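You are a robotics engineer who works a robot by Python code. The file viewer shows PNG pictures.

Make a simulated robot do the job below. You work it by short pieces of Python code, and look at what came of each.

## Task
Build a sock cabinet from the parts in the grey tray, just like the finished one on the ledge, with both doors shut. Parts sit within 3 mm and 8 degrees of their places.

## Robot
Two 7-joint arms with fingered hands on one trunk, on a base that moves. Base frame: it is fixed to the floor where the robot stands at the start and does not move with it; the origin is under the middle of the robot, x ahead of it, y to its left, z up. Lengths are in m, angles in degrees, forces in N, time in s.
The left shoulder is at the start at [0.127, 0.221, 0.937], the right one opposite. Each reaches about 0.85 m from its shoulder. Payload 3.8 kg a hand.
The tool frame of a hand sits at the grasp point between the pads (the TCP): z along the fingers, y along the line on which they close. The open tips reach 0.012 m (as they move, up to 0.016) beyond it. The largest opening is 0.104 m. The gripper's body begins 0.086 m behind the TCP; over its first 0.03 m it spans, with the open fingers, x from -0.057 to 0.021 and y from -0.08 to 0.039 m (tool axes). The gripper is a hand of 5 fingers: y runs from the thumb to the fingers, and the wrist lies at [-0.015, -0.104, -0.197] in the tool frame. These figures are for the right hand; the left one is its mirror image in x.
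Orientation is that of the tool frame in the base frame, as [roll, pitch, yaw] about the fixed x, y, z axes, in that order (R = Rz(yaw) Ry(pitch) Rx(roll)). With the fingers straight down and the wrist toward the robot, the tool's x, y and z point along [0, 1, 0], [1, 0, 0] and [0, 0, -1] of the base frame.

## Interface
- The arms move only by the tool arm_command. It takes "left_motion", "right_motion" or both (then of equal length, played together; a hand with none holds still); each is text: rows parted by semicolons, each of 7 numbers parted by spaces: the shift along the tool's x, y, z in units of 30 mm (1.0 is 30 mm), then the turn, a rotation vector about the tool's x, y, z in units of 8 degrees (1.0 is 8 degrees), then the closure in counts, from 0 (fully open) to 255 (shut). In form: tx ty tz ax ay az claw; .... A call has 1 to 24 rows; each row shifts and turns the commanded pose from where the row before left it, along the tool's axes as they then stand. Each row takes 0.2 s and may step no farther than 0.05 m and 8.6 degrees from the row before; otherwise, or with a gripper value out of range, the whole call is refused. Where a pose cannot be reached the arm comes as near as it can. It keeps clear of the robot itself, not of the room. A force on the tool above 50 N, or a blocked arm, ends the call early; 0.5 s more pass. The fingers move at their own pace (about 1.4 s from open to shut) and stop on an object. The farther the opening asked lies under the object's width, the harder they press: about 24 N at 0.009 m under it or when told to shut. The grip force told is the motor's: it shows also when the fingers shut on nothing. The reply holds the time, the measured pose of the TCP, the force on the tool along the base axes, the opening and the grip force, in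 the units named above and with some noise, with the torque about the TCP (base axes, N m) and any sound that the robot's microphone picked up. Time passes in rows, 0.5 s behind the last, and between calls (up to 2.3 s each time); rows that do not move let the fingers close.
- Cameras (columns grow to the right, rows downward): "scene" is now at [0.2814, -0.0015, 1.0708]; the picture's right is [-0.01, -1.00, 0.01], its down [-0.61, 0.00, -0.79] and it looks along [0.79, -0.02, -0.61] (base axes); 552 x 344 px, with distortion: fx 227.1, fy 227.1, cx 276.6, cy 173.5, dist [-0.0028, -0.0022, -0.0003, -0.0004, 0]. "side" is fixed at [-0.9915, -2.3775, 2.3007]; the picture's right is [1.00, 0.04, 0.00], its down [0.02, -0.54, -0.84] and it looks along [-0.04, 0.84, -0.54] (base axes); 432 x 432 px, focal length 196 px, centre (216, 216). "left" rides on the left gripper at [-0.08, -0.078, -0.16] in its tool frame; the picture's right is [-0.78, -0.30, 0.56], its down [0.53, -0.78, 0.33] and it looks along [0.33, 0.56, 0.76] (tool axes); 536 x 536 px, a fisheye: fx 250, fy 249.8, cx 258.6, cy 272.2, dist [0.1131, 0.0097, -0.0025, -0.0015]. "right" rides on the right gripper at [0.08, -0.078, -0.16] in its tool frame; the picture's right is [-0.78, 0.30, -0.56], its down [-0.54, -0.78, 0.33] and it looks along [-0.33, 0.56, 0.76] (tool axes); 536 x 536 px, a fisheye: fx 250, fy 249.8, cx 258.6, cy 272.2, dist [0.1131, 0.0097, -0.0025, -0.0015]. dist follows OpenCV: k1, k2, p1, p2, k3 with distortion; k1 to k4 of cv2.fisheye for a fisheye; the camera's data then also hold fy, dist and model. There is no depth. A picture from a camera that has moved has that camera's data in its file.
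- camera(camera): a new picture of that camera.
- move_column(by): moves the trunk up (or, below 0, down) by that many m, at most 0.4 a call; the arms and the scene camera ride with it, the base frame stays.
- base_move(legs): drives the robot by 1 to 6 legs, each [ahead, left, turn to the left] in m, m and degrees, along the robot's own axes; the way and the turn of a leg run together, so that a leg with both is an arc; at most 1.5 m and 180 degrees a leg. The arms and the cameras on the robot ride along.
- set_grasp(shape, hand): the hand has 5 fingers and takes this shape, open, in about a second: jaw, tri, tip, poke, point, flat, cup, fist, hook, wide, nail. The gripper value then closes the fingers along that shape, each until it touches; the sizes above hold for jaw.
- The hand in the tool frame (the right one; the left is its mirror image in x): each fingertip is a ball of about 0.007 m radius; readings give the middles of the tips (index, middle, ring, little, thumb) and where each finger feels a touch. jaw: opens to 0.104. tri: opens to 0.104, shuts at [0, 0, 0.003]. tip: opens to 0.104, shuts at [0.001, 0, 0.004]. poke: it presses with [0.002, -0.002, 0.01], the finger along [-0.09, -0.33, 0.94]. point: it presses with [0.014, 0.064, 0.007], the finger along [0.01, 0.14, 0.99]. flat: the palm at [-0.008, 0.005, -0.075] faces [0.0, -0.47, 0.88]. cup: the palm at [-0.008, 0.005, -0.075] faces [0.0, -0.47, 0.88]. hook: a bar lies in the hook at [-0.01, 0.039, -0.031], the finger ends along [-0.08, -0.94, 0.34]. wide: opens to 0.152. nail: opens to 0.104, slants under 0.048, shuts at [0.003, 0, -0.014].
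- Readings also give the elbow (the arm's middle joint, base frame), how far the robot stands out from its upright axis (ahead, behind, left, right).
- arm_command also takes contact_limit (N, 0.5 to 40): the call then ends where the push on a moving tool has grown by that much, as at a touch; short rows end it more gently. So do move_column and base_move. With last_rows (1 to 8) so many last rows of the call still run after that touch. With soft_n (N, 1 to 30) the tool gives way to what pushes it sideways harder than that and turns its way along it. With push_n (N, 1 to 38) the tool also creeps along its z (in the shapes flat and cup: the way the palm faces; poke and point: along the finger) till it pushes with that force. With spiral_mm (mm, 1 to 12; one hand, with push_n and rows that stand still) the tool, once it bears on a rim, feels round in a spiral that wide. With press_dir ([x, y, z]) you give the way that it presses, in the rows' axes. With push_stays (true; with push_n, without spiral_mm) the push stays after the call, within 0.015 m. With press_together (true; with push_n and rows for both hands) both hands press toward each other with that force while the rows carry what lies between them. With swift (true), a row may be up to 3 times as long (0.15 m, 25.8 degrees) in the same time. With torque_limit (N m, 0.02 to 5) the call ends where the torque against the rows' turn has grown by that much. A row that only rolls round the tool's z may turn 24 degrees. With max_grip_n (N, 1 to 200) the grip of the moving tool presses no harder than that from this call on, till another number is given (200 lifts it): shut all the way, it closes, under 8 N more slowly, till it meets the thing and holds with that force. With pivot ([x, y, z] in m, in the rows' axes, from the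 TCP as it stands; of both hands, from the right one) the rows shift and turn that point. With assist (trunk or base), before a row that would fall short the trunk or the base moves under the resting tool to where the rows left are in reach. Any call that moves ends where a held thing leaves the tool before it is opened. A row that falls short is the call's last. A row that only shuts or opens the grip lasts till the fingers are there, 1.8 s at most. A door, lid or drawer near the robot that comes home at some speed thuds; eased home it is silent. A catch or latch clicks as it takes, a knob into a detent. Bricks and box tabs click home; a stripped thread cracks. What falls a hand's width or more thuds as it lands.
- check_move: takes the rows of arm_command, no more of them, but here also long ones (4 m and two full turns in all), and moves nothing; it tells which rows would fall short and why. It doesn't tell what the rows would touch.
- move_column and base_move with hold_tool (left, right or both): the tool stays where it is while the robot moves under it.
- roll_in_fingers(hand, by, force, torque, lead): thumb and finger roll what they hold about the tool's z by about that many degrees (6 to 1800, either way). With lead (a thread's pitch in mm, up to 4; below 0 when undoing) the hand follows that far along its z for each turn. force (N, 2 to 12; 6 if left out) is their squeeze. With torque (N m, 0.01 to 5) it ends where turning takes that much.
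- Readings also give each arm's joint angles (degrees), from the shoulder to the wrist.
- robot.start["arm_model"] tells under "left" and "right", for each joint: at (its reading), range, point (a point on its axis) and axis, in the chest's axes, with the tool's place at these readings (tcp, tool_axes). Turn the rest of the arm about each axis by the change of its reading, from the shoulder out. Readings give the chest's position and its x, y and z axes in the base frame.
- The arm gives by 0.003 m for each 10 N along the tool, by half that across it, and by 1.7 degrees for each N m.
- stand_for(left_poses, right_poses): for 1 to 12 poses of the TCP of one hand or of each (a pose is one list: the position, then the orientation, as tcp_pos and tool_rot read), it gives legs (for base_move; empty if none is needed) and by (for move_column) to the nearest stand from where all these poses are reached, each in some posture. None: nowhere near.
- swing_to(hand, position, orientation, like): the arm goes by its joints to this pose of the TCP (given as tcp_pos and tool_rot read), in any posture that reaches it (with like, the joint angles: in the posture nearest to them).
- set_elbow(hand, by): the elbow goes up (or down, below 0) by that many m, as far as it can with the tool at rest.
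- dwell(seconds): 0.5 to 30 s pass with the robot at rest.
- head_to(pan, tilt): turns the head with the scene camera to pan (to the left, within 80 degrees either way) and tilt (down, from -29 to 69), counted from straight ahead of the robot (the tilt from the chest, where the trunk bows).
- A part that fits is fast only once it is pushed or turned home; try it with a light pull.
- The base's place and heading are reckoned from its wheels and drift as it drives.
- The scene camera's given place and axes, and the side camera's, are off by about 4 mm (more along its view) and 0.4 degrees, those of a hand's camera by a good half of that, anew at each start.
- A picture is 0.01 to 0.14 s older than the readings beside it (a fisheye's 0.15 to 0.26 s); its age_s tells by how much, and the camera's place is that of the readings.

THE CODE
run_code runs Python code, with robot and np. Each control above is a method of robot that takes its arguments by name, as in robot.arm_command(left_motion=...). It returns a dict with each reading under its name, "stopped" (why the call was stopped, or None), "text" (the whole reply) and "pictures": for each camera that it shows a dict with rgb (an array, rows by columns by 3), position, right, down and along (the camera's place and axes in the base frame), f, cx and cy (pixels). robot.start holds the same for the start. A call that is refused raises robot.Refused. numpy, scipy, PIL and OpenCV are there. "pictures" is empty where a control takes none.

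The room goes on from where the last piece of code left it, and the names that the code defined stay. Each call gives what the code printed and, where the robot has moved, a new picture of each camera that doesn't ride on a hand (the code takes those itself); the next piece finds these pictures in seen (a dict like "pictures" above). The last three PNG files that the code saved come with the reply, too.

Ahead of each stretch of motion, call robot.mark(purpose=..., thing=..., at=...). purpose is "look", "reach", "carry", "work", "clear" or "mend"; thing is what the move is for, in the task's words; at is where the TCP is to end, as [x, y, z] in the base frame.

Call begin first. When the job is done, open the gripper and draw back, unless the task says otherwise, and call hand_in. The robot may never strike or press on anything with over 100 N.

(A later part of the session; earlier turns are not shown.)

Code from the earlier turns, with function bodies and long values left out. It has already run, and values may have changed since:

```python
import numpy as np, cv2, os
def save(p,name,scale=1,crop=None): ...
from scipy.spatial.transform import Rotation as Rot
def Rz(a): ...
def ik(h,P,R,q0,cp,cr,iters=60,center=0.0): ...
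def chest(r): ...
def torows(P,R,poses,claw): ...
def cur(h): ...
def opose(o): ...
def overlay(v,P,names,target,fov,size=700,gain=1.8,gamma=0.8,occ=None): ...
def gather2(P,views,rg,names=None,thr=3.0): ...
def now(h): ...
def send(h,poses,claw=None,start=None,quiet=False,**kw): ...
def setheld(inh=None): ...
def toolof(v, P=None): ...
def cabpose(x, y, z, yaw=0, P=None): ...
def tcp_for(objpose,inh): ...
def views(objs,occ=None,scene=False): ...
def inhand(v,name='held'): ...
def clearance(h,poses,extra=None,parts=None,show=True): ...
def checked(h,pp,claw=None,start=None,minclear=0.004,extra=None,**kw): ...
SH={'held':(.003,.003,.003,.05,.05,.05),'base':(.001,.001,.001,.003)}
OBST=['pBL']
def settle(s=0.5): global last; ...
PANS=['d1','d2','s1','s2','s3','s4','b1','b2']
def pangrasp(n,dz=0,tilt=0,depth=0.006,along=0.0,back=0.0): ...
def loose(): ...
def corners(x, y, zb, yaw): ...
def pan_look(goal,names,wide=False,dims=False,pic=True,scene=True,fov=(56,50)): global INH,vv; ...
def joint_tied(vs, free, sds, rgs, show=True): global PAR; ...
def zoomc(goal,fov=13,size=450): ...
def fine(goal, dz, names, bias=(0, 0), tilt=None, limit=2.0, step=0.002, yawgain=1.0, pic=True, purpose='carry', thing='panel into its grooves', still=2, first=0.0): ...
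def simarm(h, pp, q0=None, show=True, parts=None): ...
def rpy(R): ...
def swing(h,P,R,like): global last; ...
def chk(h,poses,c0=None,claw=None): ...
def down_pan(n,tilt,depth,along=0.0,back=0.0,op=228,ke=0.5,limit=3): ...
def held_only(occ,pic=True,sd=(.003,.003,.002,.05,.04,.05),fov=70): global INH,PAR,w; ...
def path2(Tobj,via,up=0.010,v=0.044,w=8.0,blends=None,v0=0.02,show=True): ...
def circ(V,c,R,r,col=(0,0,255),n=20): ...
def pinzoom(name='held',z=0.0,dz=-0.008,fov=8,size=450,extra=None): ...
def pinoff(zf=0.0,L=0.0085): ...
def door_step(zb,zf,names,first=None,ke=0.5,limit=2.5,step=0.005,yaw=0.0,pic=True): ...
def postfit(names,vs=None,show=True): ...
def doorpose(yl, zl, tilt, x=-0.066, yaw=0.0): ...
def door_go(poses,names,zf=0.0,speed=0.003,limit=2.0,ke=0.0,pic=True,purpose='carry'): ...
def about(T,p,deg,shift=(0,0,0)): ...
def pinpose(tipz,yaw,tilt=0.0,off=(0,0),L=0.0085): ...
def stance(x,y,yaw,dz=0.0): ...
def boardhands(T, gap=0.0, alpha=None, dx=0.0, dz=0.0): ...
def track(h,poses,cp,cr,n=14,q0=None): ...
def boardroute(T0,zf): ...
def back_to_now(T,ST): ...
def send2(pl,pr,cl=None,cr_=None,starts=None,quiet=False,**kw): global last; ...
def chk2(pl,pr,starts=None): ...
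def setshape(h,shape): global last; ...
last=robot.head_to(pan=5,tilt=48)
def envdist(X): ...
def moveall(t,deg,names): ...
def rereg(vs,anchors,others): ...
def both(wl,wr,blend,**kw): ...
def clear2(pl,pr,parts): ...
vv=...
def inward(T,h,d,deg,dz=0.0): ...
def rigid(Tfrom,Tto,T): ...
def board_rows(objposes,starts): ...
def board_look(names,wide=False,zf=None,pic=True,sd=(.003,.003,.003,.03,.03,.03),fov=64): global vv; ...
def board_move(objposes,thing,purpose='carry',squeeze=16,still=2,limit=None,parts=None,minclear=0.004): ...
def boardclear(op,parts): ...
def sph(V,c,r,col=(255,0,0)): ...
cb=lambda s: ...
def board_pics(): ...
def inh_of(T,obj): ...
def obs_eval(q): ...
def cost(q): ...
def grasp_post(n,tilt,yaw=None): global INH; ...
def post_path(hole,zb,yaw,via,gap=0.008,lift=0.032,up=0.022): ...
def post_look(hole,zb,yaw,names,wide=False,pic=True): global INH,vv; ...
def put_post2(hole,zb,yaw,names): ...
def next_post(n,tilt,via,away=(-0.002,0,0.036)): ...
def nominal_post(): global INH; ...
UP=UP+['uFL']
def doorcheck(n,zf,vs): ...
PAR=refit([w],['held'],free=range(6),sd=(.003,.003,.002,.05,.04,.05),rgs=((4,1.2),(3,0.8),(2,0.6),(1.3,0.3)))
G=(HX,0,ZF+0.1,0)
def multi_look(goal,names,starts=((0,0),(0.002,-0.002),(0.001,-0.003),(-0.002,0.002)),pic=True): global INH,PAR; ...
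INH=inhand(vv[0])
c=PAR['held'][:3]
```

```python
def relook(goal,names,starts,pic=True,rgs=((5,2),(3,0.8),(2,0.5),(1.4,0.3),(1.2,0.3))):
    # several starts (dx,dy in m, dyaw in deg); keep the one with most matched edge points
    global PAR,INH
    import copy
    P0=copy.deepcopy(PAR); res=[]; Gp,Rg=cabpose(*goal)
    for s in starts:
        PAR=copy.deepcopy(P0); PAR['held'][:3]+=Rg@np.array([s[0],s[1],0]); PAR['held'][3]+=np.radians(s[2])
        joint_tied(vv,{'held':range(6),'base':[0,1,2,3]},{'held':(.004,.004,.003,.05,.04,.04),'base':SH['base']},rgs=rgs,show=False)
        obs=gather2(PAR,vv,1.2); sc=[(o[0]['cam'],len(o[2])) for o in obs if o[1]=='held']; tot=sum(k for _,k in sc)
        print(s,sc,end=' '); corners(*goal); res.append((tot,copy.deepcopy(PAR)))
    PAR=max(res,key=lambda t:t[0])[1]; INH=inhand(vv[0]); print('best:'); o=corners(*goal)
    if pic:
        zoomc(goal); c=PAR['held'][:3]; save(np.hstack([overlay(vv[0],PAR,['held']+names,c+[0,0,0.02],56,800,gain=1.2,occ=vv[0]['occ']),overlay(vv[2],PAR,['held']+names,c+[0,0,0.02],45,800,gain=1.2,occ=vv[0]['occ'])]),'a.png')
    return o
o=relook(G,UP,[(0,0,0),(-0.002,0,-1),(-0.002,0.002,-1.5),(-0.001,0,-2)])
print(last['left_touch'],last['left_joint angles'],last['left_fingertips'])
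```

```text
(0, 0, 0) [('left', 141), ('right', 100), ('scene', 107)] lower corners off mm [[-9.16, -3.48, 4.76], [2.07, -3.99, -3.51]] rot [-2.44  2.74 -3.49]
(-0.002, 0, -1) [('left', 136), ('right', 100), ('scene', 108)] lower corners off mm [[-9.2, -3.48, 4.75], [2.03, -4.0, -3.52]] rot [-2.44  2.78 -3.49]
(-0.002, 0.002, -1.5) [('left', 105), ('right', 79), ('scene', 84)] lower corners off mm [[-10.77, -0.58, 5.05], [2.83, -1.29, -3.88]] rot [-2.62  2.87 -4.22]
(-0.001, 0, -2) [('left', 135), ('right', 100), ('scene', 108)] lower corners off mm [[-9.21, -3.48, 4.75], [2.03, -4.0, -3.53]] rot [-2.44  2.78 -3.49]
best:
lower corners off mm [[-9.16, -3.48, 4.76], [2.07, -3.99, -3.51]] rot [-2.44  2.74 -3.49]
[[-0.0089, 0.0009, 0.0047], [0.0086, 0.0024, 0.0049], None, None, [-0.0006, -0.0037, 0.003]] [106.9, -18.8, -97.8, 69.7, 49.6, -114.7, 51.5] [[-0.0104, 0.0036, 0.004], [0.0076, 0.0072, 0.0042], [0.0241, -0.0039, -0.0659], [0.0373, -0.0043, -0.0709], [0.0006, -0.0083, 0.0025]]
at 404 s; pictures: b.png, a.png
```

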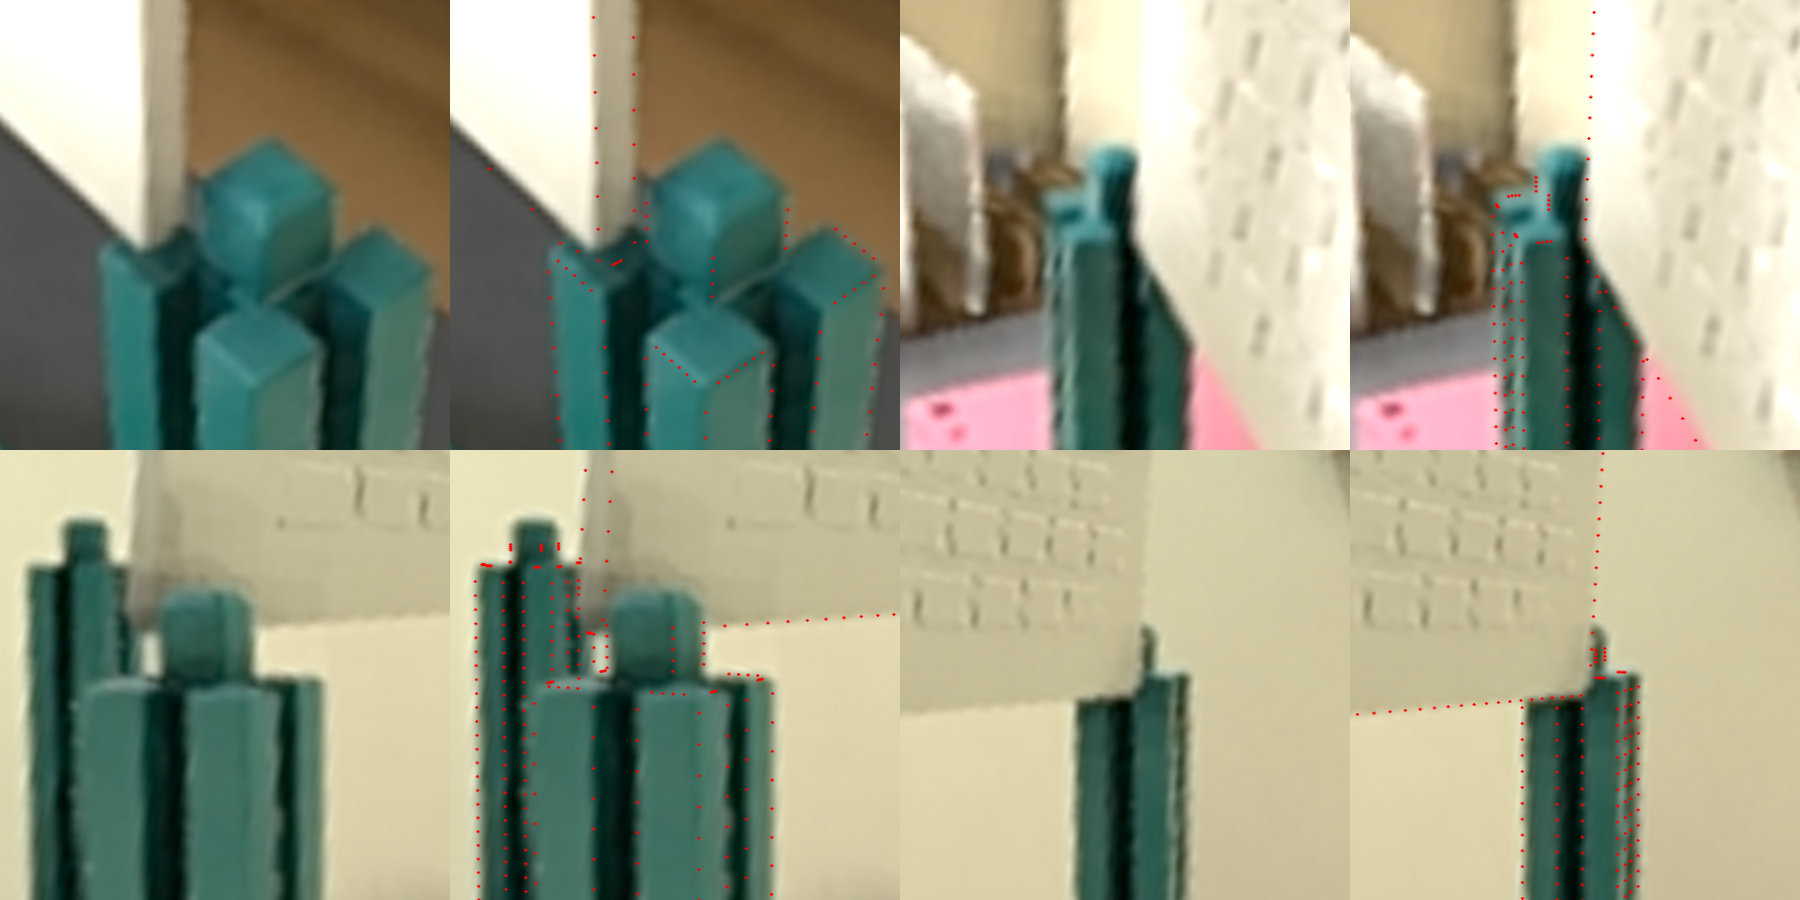

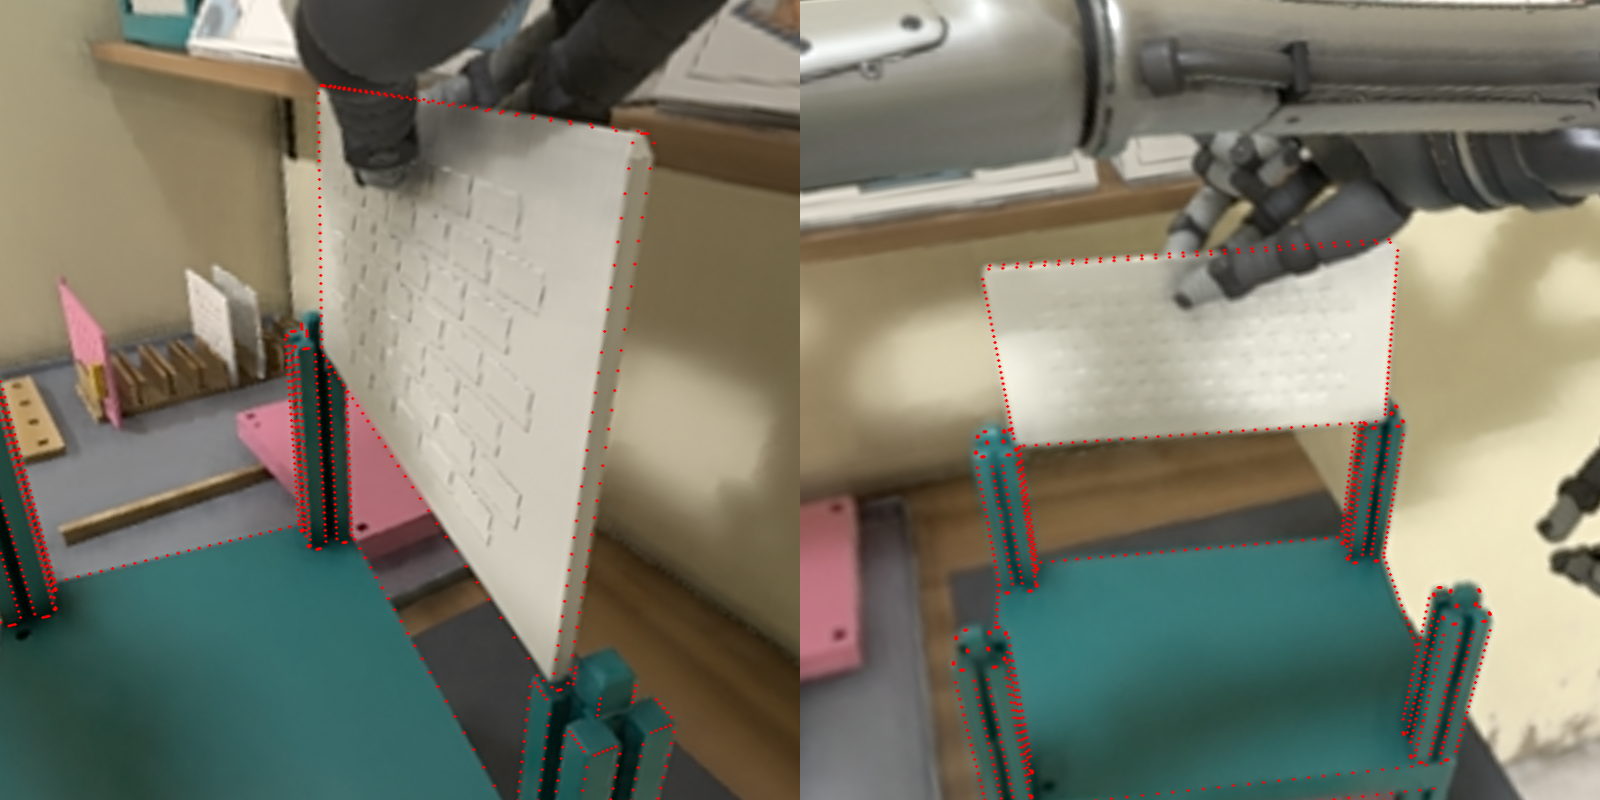

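```python
def goalpose(goal,d,rv):
    Gp,Rg=cabpose(*goal); return Gp+Rg@(np.array(d,float)/1000),Rg@Rot.from_rotvec(np.radians(rv)).as_matrix()
def heldrel(goal):
    Gp,Rg=cabpose(*goal); c,Ro=opose(PAR['held']); return Rg.T@(c-Gp)*1000,np.degrees(Rot.from_matrix(Rg.T@Ro).as_rotvec())
def obj_go(goal,steps,names,limit=2.0,purpose='carry',thing='panel into its grooves',look=True):
    c0=now('left'); Pm,Rm=toolof(vv[0]); pp=[]
    for d,rv in steps:
        P,R=tcp_for(goalpose(goal,d,rv),INH); pp.append((c0[0]+P-Pm,R@Rm.T@c0[1]))
    pp+=[pp[-1]]*2
    t=chk('left',pp,c0)
    if not t.startswith('every row'): print('NOT MOVED',t); return None
    robot.mark(purpose=purpose,thing=thing,at=pp[-1][0].tolist())
    r=send('left',pp,255,start=c0,contact_limit=limit,quiet=True); print('t',r['time_s'],'stopped',r['stopped'],'F',r['left_ft_force'],'err',((cur('left')[0]-pp[-1][0])*1000).round(1),'q',r['left_joint angles'],'tips',r['left_fingertips'][:2])
    if r['stopped']: settle(0.5)
    if look:
        pan_look(goal,names,pic=False,wide=False); return relook(goal,names,[(0,0,0),(0.002,-0.002,0),(-0.002,0.002,0),(0,0,2),(0,0,-2)])
d,rv=heldrel(G); print(d,rv)
steps=[((d[0],d[1],2.7),(-1.2,rv[1],rv[2])),((d[0],d[1]+0.7,4.2),(0,2.2,rv[2])),((-3.0,-0.5,4.2),(0,1.4,-2.3)),((-1.5,0,3.8),(0,0.7,-1.1)),((0,0,3.0),(0,0,0)),((0,0,2.0),(0,0,0))]
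o=obj_go(G,steps,UP,purpose='mend')
```

```text
[-3.5441 -3.7347  0.6248] [-2.4385  2.7436 -3.4888]
t 406.0 stopped None F [-0.5, 0.3, 0.1] err [-0.6 -0.6 -0.2] q [108.8, -22.7, -103.1, 65.6, 52.8, -115.2, 54.6] tips [[-0.0077, 0.004, 0.004], [0.0088, 0.0071, 0.005]]
lower corners off mm [[0.08, 2.09, 1.16], [-0.14, 2.08, 2.53]] rot [ 0.42 -0.46  0.06]
(0, 0, 0) [('left', 147), ('right', 94), ('scene', 108)] lower corners off mm [[0.08, 2.1, 1.16], [-0.13, 2.09, 2.53]] rot [ 0.42 -0.46  0.06]
(0.002, -0.002, 0) [('left', 147), ('right', 94), ('scene', 108)] lower corners off mm [[0.09, 2.09, 1.16], [-0.13, 2.08, 2.51]] rot [ 0.41 -0.47  0.06]
(-0.002, 0.002, 0) [('left', 122), ('right', 70), ('scene', 84)] lower corners off mm [[-1.26, 5.44, 1.5], [0.83, 5.42, 2.26]] rot [ 0.23 -0.39 -0.64]
(0, 0, 2) [('left', 147), ('right', 94), ('scene', 108)] lower corners off mm [[0.1, 2.07, 1.16], [-0.14, 2.07, 2.52]] rot [ 0.41 -0.46  0.07]
(0, 0, -2) [('left', 121), ('right', 70), ('scene', 84)] lower corners off mm [[-1.27, 5.43, 1.48], [0.83, 5.42, 2.31]] rot [ 0.25 -0.39 -0.64]
best:
lower corners off mm [[0.08, 2.1, 1.16], [-0.13, 2.09, 2.53]] rot [ 0.42 -0.46  0.06]
at 406 s; pictures: scene, side, b.png, a.png
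```

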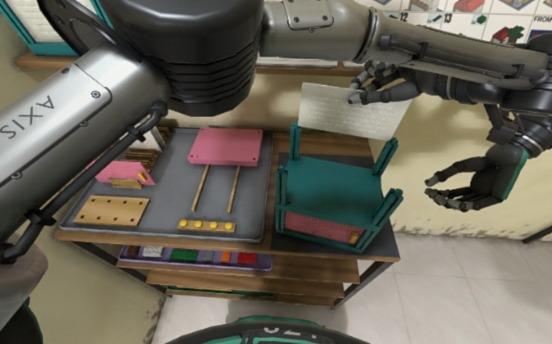

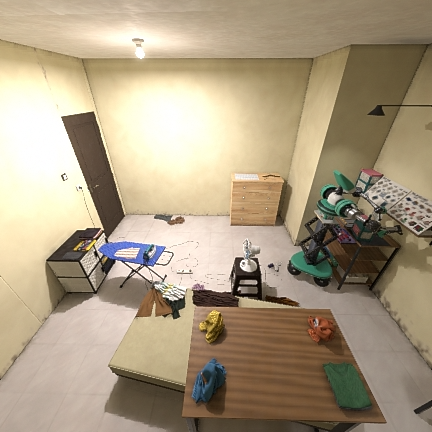

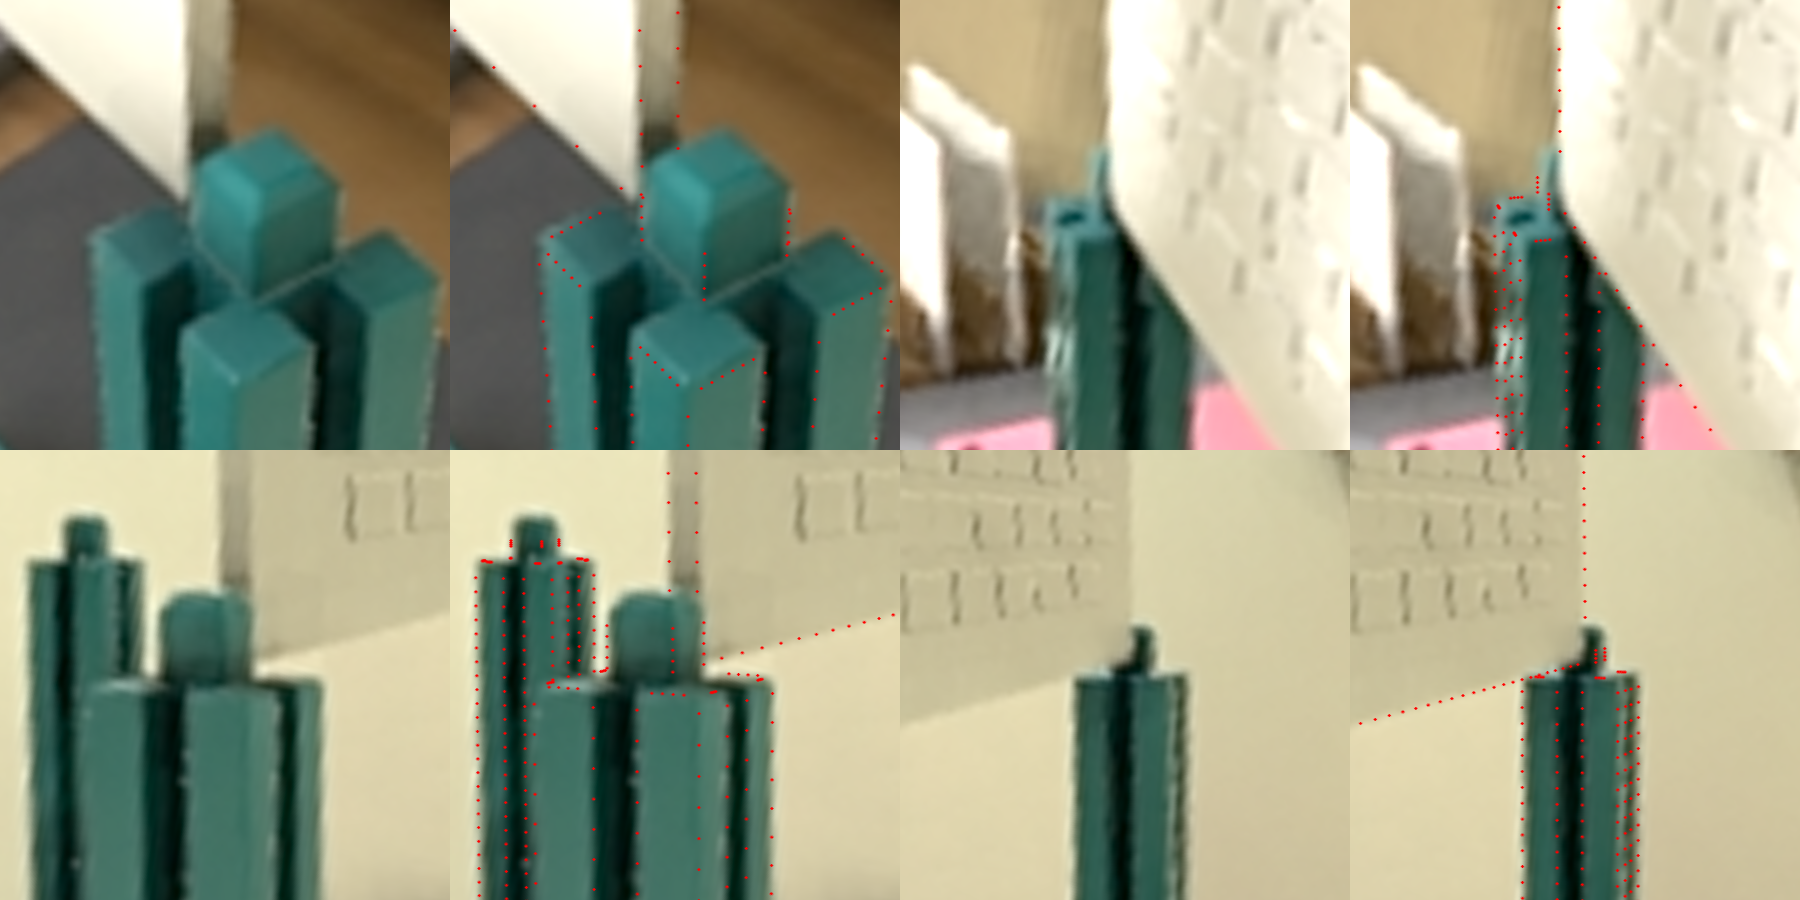

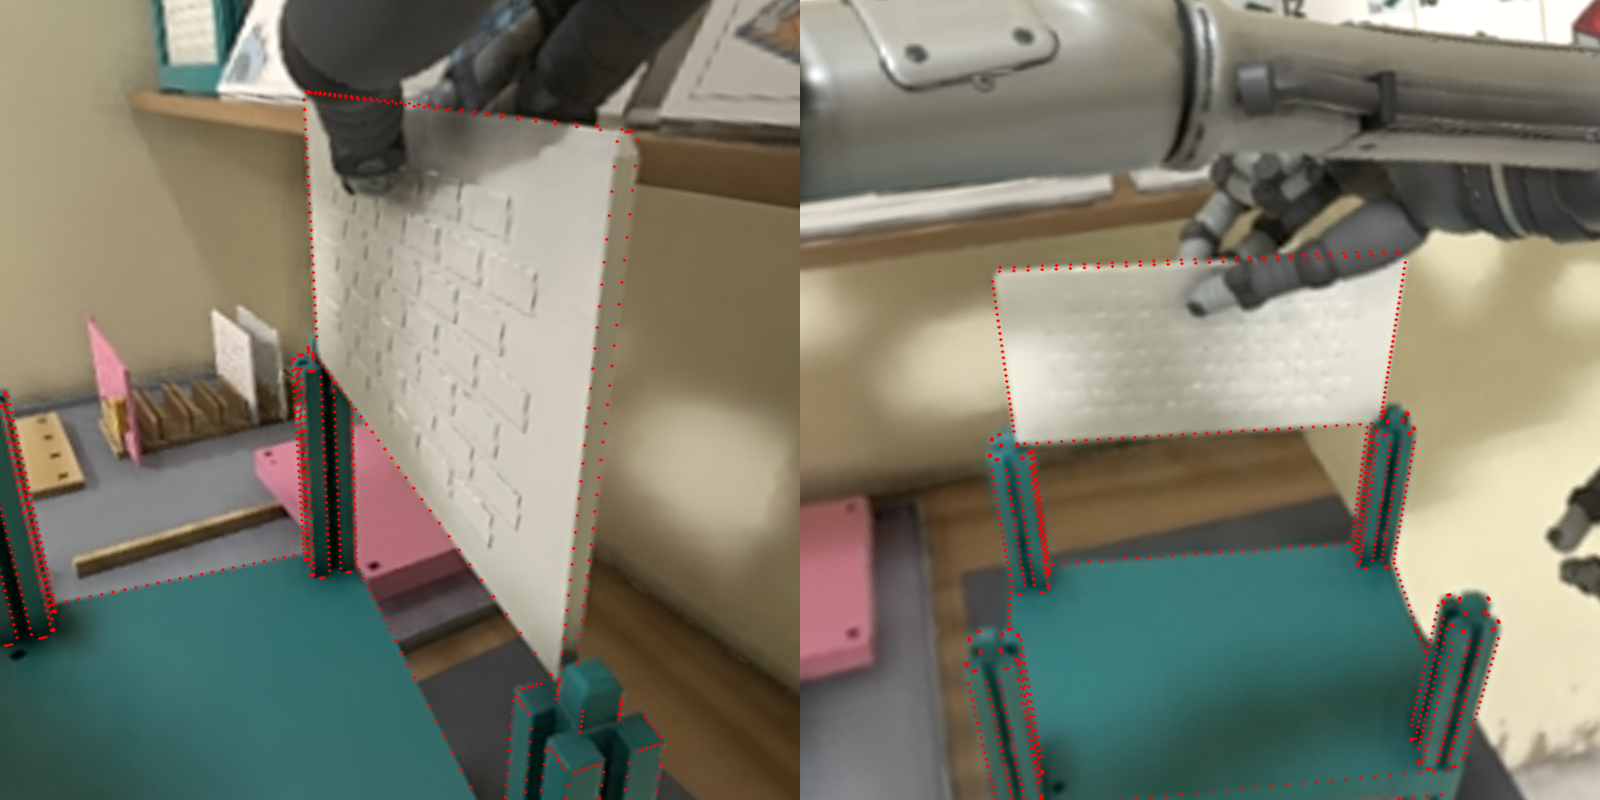

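```python
c0=now('left'); Pm,Rm=toolof(vv[0]); pp=[]
for z in [1,-2,-5,-10,-20,-30,-40,-50,-60,-70,-80,-90,-100]:
    P,R=tcp_for(goalpose(G,(0,0,z),(0,0,0)),INH); pp.append((c0[0]+P-Pm,R@Rm.T@c0[1]))
print(robot.check_move(left_motion=';'.join(torows(*c0,pp,255)))['text'][:1500])
o=simarm('left',pp)
for i in range(0,len(pp),2): print(i,pp[i][0].round(3),o[i][0].round(0),round(o[i][1],4))
clearance('left',pp); print(chest(last)[0])
```

```text
every row is in reach
left fingertips at the last pose, as now bent (base frame): [[0.763, -0.421, 1.029], [0.766, -0.411, 1.043], [0.743, -0.456, 1.096], [0.741, -0.452, 1.108], [0.751, -0.416, 1.035]]
arm: max err 0.0064, least margin 0, end q [  93.  -23. -106.   62.   41. -114.   58.] elbow [ 0.57  -0.238  1.23 ]
  links clear mm: uFR 70 (row 12), uBR 107 (row 12), uFL 122 (row 12)
0 [ 0.759 -0.419  1.139] [ 109.  -23. -103.   65.   53. -115.   54.] 0.0
2 [ 0.759 -0.419  1.133] [ 108.  -23. -103.   65.   53. -114.   55.] 0.0
4 [ 0.759 -0.419  1.118] [ 106.  -23. -105.   65.   52. -114.   56.] 0.0
6 [ 0.759 -0.419  1.098] [ 104.  -23. -106.   65.   51. -114.   57.] 0.0022
8 [ 0.759 -0.419  1.078] [ 101.  -23. -106.   64.   48. -114.   58.] 0.004
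10 [ 0.759 -0.419  1.058] [  97.  -23. -106.   63.   45. -114.   58.] 0.0053
12 [ 0.759 -0.419  1.038] [  93.  -23. -106.   62.   41. -114.   58.] 0.0064
clear mm: other 12 (row 12, s11), uBR 16 (row 12, s3), uFR 50 (row 12, s1)
[ 0.2725 -0.3188  1.2424]
at 406 s; pictures: scene, side
```

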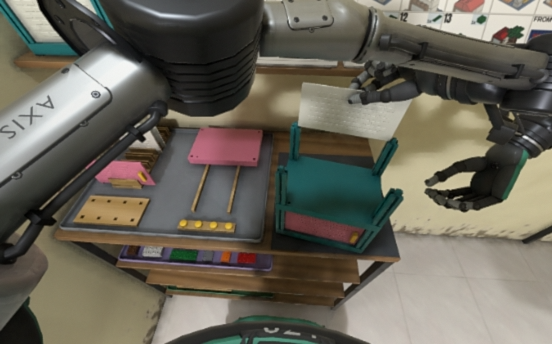

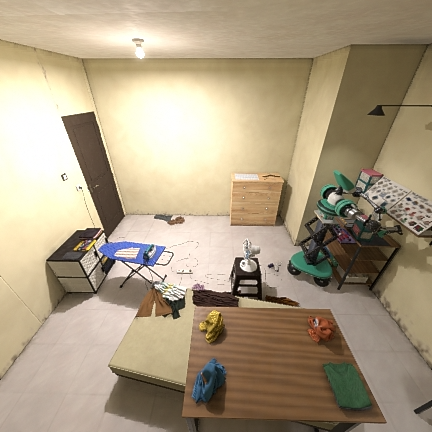

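```python
P,R=pp[-1]; print((np.array(last['left_fingertips'])@R.T+P).round(4))
ck=robot.check_move(left_motion=';'.join(torows(*c0,pp,255))); print({k:v for k,v in ck.items() if k not in('text','pictures')})
# how far beyond does it still say in reach?
for dy in (-0.005,-0.01,-0.02,-0.03):
    q=pp+[(pp[-1][0]+[0,dy,0],pp[-1][1])]; print(dy,robot.check_move(left_motion=';'.join(torows(*c0,q,255)))['text'].split('\n')[0][:300])
```

```text
[[ 0.7634 -0.4207  1.0299]
 [ 0.7659 -0.4102  1.0429]
 [ 0.7434 -0.4562  1.0955]
 [ 0.7416 -0.4521  1.1089]
 [ 0.7507 -0.4157  1.0358]]
{'stopped': None, 'every row is in reach': '', 'left fingertips at the last pose, as now bent (base frame)': [[0.763, -0.421, 1.029], [0.766, -0.411, 1.043], [0.743, -0.456, 1.096], [0.741, -0.452, 1.108], [0.751, -0.416, 1.035]]}
-0.005 left hand would fall short: row 14 (row 14: joint 2, 6 at its end (1 is at the shoulder); short by 0.004 m and 0.0 degrees; the last pose is in reach with the trunk moved by -0.1 m; with assist the robot looks for a place from which the rows are in reach)
-0.01 left hand would fall short: row 14 (row 14: joint 2, 6 at its end (1 is at the shoulder); short by 0.009 m and 0.0 degrees; no clear posture reaches the last pose from here; it does with the base -0.071 m ahead and -0.071 to the left; it does with the tool turned by [1.0, -9.0, -12.0] degrees about 
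-0.02 left hand would fall short: row 14 (row 14: joint 2, 6 at its end (1 is at the shoulder); short by 0.019 m and 0.0 degrees; no clear posture reaches the last pose from here; it does with the base -0.071 m ahead and -0.071 to the left; it does with the tool turned by [1.0, -9.0, -12.0] degrees about 
-0.03 left hand would fall short: row 14 (row 14: joint 2, 6 at its end (1 is at the shoulder); short by 0.029 m and 0.0 degrees; no clear posture reaches the last pose from here; it does with the base -0.071 m ahead and -0.071 to the left; it does with the tool turned by [1.0, -9.0, -12.0] degrees about 
at 406 s; pictures: scene, side
```

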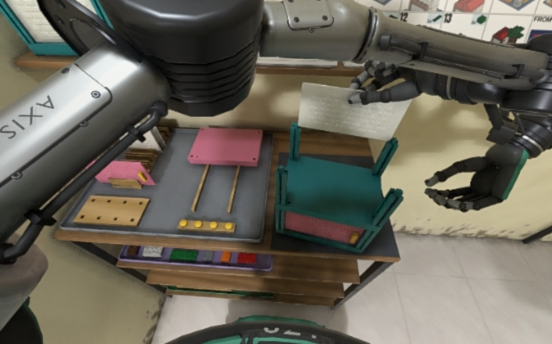

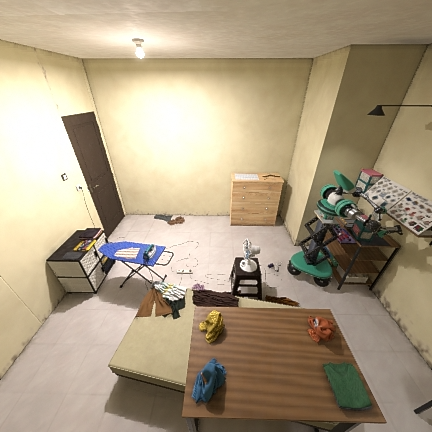

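```python
o=obj_go(G,[((0,0.3,1.4),(0.1,-0.2,0)),((0,0,-0.5),(0,0,0)),((0,0,-2.5),(0,0,0)),((0,0,-4.5),(0,0,0)),((0,0,-6),(0,0,0))],UP)
```

```text
t 407.6 stopped None F [0.2, 0.3, -0.5] err [ 1.3 -1.3 -0.1] q [107.8, -22.7, -103.2, 65.0, 52.5, -114.5, 54.8] tips [[-0.0077, 0.004, 0.004], [0.0088, 0.0071, 0.005]]
lower corners off mm [[0.57, -1.81, -2.03], [0.22, -2.04, -11.32]] rot [-2.84  0.28  0.1 ]
(0, 0, 0) [('left', 94), ('right', 79), ('scene', 86)] lower corners off mm [[0.62, -1.88, 0.93], [1.56, -2.49, -14.16]] rot [-4.61 -0.41 -0.27]
(0.002, -0.002, 0) [('left', 127), ('right', 103), ('scene', 107)] lower corners off mm [[2.25, -5.26, 1.06], [1.14, -5.83, -13.52]] rot [-4.45 -0.58  0.36]
(-0.002, 0.002, 0) [('left', 96), ('right', 79), ('scene', 84)] lower corners off mm [[0.61, -1.85, 0.92], [1.56, -2.46, -14.15]] rot [-4.6  -0.4  -0.27]
(0, 0, 2) [('left', 127), ('right', 103), ('scene', 107)] lower corners off mm [[2.25, -5.25, 1.05], [1.13, -5.82, -13.5]] rot [-4.44 -0.58  0.36]
(0, 0, -2) [('left', 94), ('right', 78), ('scene', 86)] lower corners off mm [[0.62, -1.88, 0.93], [1.56, -2.49, -14.17]] rot [-4.61 -0.4  -0.27]
best:
lower corners off mm [[2.25, -5.26, 1.06], [1.14, -5.83, -13.52]] rot [-4.45 -0.58  0.36]
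at 408 s; pictures: scene, side, b.png, a.png
```

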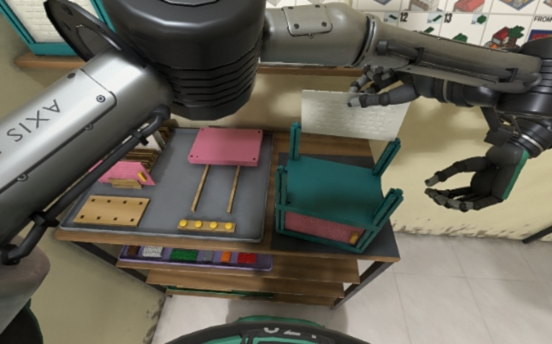

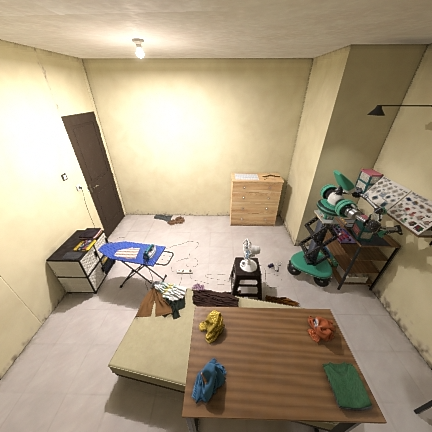

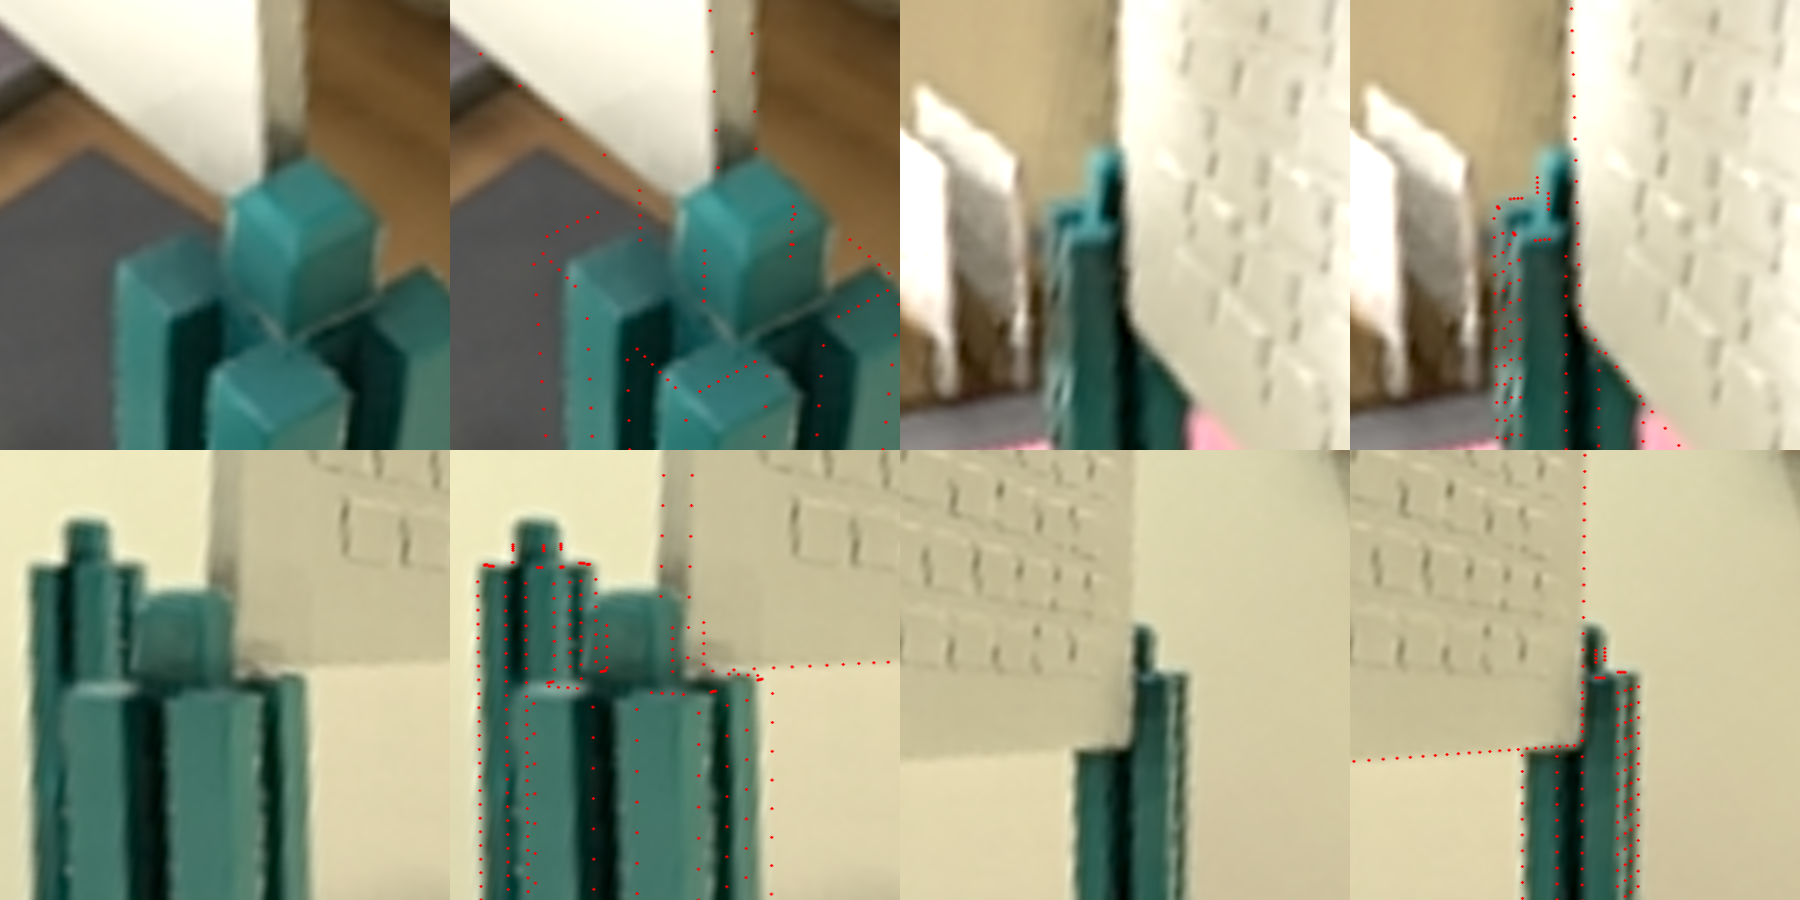

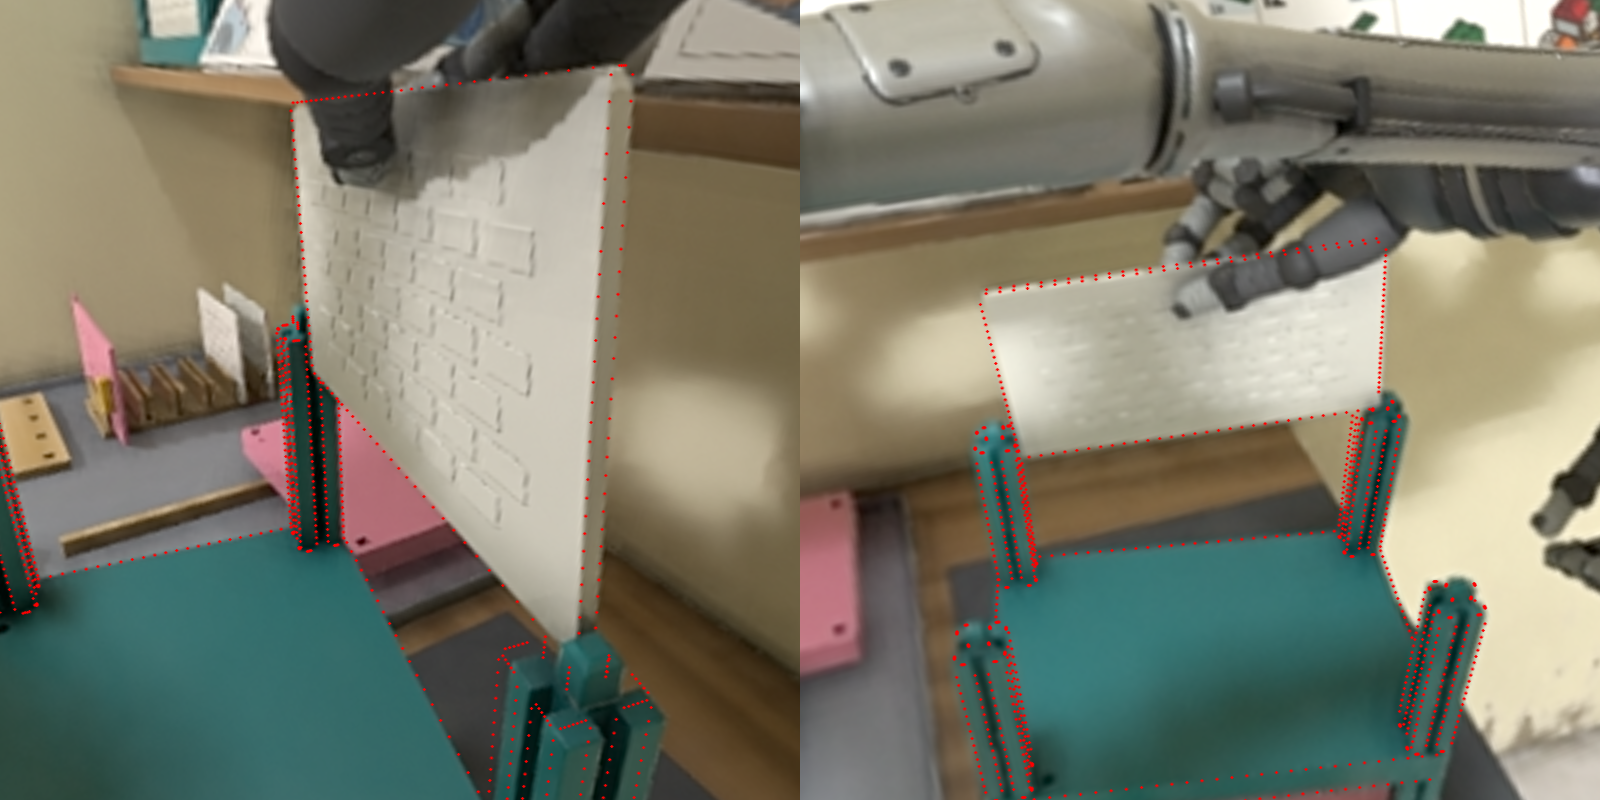

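```python
cp,cr=chest(last); B0=np.array([0.288,-0.3165,0]); print({k:v for k,v in last.items() if 'base' in k})
def moved_chest(dx,dy,dyaw,dz=0):
    return B0+Rz(dyaw)@(cp-B0)+[dx,dy,dz],Rz(dyaw)@cr
tests=[tcp_for(goalpose(G,(0,0,z),(rx,0,rz)),INH) for z in(15,-100) for rx,rz in((0,0),(2,2))]
q0=np.array(last['left_joint angles'])
far=[pangrasp('s4',0,54,0.012),pangrasp('s4',0.04,54,0.012),pangrasp('s3',0,44,0.012),pangrasp('d1',0,12,0.009,0.03)]
for opt in [(0,0,0),(0,-0.04,0),(0,-0.06,0),(0,-0.08,0),(0,-0.04,-5),(0,0,-8),(0,-0.03,-8),(-0.03,-0.05,0),(-0.02,-0.05,-5)]:
    c,r=moved_chest(*opt); s=''
    for P,R in tests:
        q,e,m,_=ik('left',P,R,q0,c,r,iters=150,center=0.02); s+=' e%.1f m%.0f'%(e*1000,m)
    s+=' |'
    for P,R in far:
        q,e,m,_=ik('left',P,R,[86,35,-121,50,32,-51,42],c,r,iters=150,center=0.02); s+=' e%.1f q4 %.0f'%(e*1000,q[3])
    print(opt,s)
```

```text
{}
(0, 0, 0)  e15.5 m0 e41.4 m0 e19.9 m0 e45.9 m0 | e0.0 q4 64 e0.0 q4 69 e0.0 q4 76 e0.0 q4 97
(0, -0.04, 0)  e0.0 m0 e0.0 m0 e0.0 m2 e0.0 m1 | e0.0 q4 59 e0.0 q4 65 e0.0 q4 71 e0.0 q4 90
(0, -0.06, 0)  e0.0 m0 e0.0 m0 e0.0 m2 e0.0 m0 | e0.0 q4 56 e0.0 q4 62 e0.0 q4 69 e0.0 q4 86
(0, -0.08, 0)  e0.0 m1 e0.0 m0 e0.0 m2 e0.0 m0 | e0.0 q4 53 e0.0 q4 59 e0.0 q4 66 e0.0 q4 82
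(0, -0.04, -5)  e0.0 m0 e0.0 m0 e0.0 m0 e0.0 m0 | e0.0 q4 66 e0.0 q4 71 e0.0 q4 77 e0.0 q4 93
(0, 0, -8)  e0.0 m0 e0.0 m0 e0.0 m0 e0.7 m0 | e0.0 q4 73 e0.0 q4 78 e0.0 q4 84 e0.0 q4 102
(0, -0.03, -8)  e0.0 m0 e0.0 m0 e0.0 m0 e0.0 m0 | e0.0 q4 71 e0.0 q4 76 e0.0 q4 81 e0.0 q4 97
(-0.03, -0.05, 0)  e0.0 m3 e0.0 m1 e0.0 m5 e0.0 m2 | e0.0 q4 43 e0.0 q4 51 e0.0 q4 59 e0.0 q4 81
(-0.02, -0.05, -5)  e0.0 m0 e0.0 m0 e0.0 m2 e0.0 m1 | e0.0 q4 57 e0.0 q4 63 e0.0 q4 69 e0.0 q4 87
at 408 s; pictures: none, as the robot has not moved
```

```python
c0=now('left'); pp=[(c0[0]+[0,0.001*min(z/0.01,1),z],c0[1]) for z in(0.003,0.009,0.017,0.024)]
robot.mark(purpose='mend',thing='back panel',at=pp[-1][0].tolist())
r=checked('left',pp,255,start=c0,contact_limit=4)
if r is not None and not r['stopped']:
    r=robot.base_move(legs=[[-0.015,-0.07,0]],hold_tool='left'); last=r; print(r['text'][:1500])
```

```text
clear mm: ledge 54 (row 0, s7), poster 63 (row 0, s7), other 72 (row 0, s11)
t=409.0 stopped=None
L pos [0.7587, -0.4184, 1.1551] rot [167.8, -52.7, 94.2] F [-0.5, -0.8, -1.7] T [0.0, -0.02, 0.0] w 0.0 gf 14.2 q [110.0, -22.3, -101.2, 64.8, 52.8, -115.4, 52.7] elbow [0.5642, -0.2343, 1.3095]
left_touch: [[-0.0086, 0.0003, 0.0034], [0.0088, 0.0015, 0.0043], -, -, [-0.0004, -0.0028, 0.0021]]
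left joints allow a turn about the tool's z of: [90.0, 0.0]
stops so far: 2
  err mm [ 0.3 -0.8 -0.8] deg [-0.15  0.04  0.04]
time_s: 411.0
left_tcp_pos: [0.7587, -0.4186, 1.1548]
left_tool_rot: [167.6, -52.8, 94.2]
left_ft_force: [0.4, 0.5, 0.2]
left_ft_torque: [-0.02, -0.02, 0.0]
left_grip_width: 0.0
left_grip_force: 13.7
left_shape: tri
left_fingertips: [[-0.0077, 0.004, 0.004], [0.0088, 0.0071, 0.005], [0.0241, -0.0039, -0.0659], [0.0373, -0.0043, -0.0709], [0.0006, -0.0083, 0.0025]]
left_touch: [[-0.007, -0.0004, 0.0038], [0.0088, 0.0023, 0.0042], -, -, [0.0, -0.0031, 0.0031]]
left_joint angles: [112.8, -7.9, -102.6, 81.7, 54.3, -115.0, 56.0]
left_elbow: [0.573, -0.2337, 1.3261]
right_tcp_pos: [0.6577, -0.6604, 0.999]
right_tool_rot: [-110.8, 29.6, -3.2]
right_ft_force: [-0.7, 0.0, -0.3]
right_ft_torque: [-0.01, -0.04, 0.01]
right_grip_width: 0.0055
right_grip_force: 0.0
right_shape: jaw
right_fingertips: [[0.0059, 0.0099, 0.004], [-0.0102, 0.0092, 0.0042], [-0.0275, 0.0114, -0.0005], [-0.0434, 0.0129, -0.0119], [0.0002, -0.0107, 0.0027]]
right_joint angles: [88.4, 74.6, -97.5, 92.0, -51.4, 92.3, -64.0]
right_elbow: [0.4016, -0.8836, 1.2231]
trunk travel left (down, up): [-0.309, 0.147]
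robot x, y, heading: [0.2725, -0.385, 0.1]
stands out: [0.53, 0.379, 0.335, 0.556]
chest position: [0.2599, -0.3879, 1.2392]
chest axes: [[0.9983, -0.0001, -0.0588], [0.0001, 1.0, 0.0004], [0.0588, -0.0004, 0.9983]]
head pan, tilt: [4.9, 48.0]
stops so far: 2
at 411 s; pictures: scene, side
```

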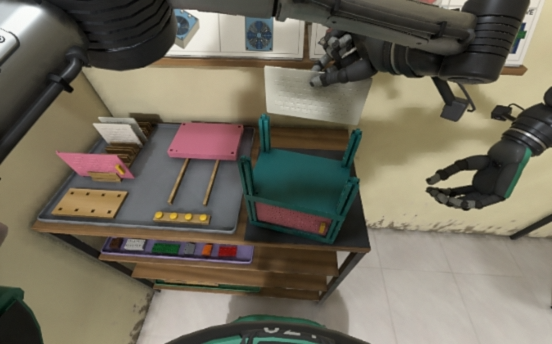

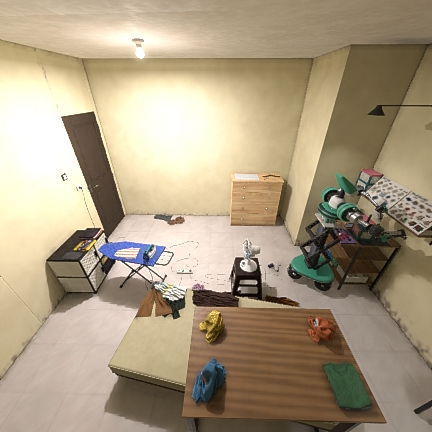

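```python
settle(0.5)
setheld()
vv=views(UP,['held']+OBST,scene=True)
rereg(vv,['base'],PANS+['top'])
o=pan_look(G,UP,wide=True,pic=False)
o=relook(G,UP,[(0,0,0),(0.002,-0.002,0),(-0.002,0.002,0),(0,0,2),(0,0,-2)])
```

```text
base [ 0.6958 -0.4046  0.818 ] [-9.97] moved [0. 2. 0.] sd [0.63 0.61 0.  ]
  view left [ 0.1 -0.2  1.1 -0.1 -1.4  1. ] [('mid', 45, 0.1), ('uBL', 119, 0.31), ('uBR', 132, 0.23), ('uFL', 108, 0.19)]
  view right [ 1.1  0.4 -0.5  0.2 -0.3 -0.2] [('mid', 71, 0.22), ('uBL', 83, 0.23), ('uBR', 142, 0.21), ('uFR', 102, 0.19), ('uFL', 58, 0.14)]
  view scene [ 0.1  0.  -0.5 -0.4 -0.2 -0.4] [('mid', 80, 0.14), ('uBL', 110, 0.24), ('uBR', 106, 0.21), ('uFR', 105, 0.35), ('uFL', 91, 0.43)]
room turned -0.01, residual mm [[0.0, 0.0], [0.0, 0.0]]
held [ 0.761  -0.4167  1.0675] [-9.26 -0.39 -1.3 ] moved [ 3.2  6.6 -0.5] sd [0.53 0.54 0.52]
base [ 0.6958 -0.4047  0.8176] [-9.96] moved [-0.  -0.1 -0.4] sd [0.53 0.52 0.52]
  view left [ 0.5 -0.3  1.   0.1 -1.4  1.3] [('held', 144, 0.29), ('mid', 46, 0.11), ('uBL', 133, 0.33), ('uBR', 134, 0.2), ('uFL', 105, 0.22)]
  view right [ 1.2  0.3 -0.6  0.8 -0.6 -0.2] [('held', 83, 0.2), ('mid', 70, 0.22), ('uBL', 91, 0.25), ('uBR', 143, 0.2), ('uFR', 101, 0.17), ('uFL', 57, 0.13)]
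  view scene [-0.1  0.2 -0.3 -0.6  0.  -1.2] [('held', 103, 0.18), ('mid', 79, 0.13), ('uBL', 108, 0.24), ('uBR', 105, 0.17), ('uFR', 95, 0.28), ('uFL', 83, 0.4)]
lower corners off mm [[3.43, -0.5, 17.97], [1.17, -0.52, 16.7]] rot [-0.38 -1.3   0.69]
(0, 0, 0) [('left', 144), ('right', 83), ('scene', 105)] lower corners off mm [[3.44, -0.46, 17.93], [1.18, -0.48, 16.75]] rot [-0.35 -1.32  0.7 ]
(0.002, -0.002, 0) [('left', 144), ('right', 83), ('scene', 106)] lower corners off mm [[3.45, -0.47, 17.93], [1.18, -0.49, 16.75]] rot [-0.35 -1.32  0.69]
(-0.002, 0.002, 0) [('left', 116), ('right', 65), ('scene', 79)] lower corners off mm [[2.09, 3.52, 17.77], [1.69, 3.52, 16.66]] rot [-0.34 -1.1   0.12]
(0, 0, 2) [('left', 145), ('right', 83), ('scene', 104)] lower corners off mm [[3.44, -0.47, 17.94], [1.17, -0.48, 16.76]] rot [-0.35 -1.31  0.7 ]
(0, 0, -2) [('left', 117), ('right', 65), ('scene', 80)] lower corners off mm [[2.1, 3.5, 17.79], [1.71, 3.5, 16.67]] rot [-0.34 -1.11  0.12]
best:
lower corners off mm [[3.45, -0.47, 17.93], [1.18, -0.49, 16.75]] rot [-0.35 -1.32  0.69]
at 412 s; pictures: scene, side, b.png, a.png
```

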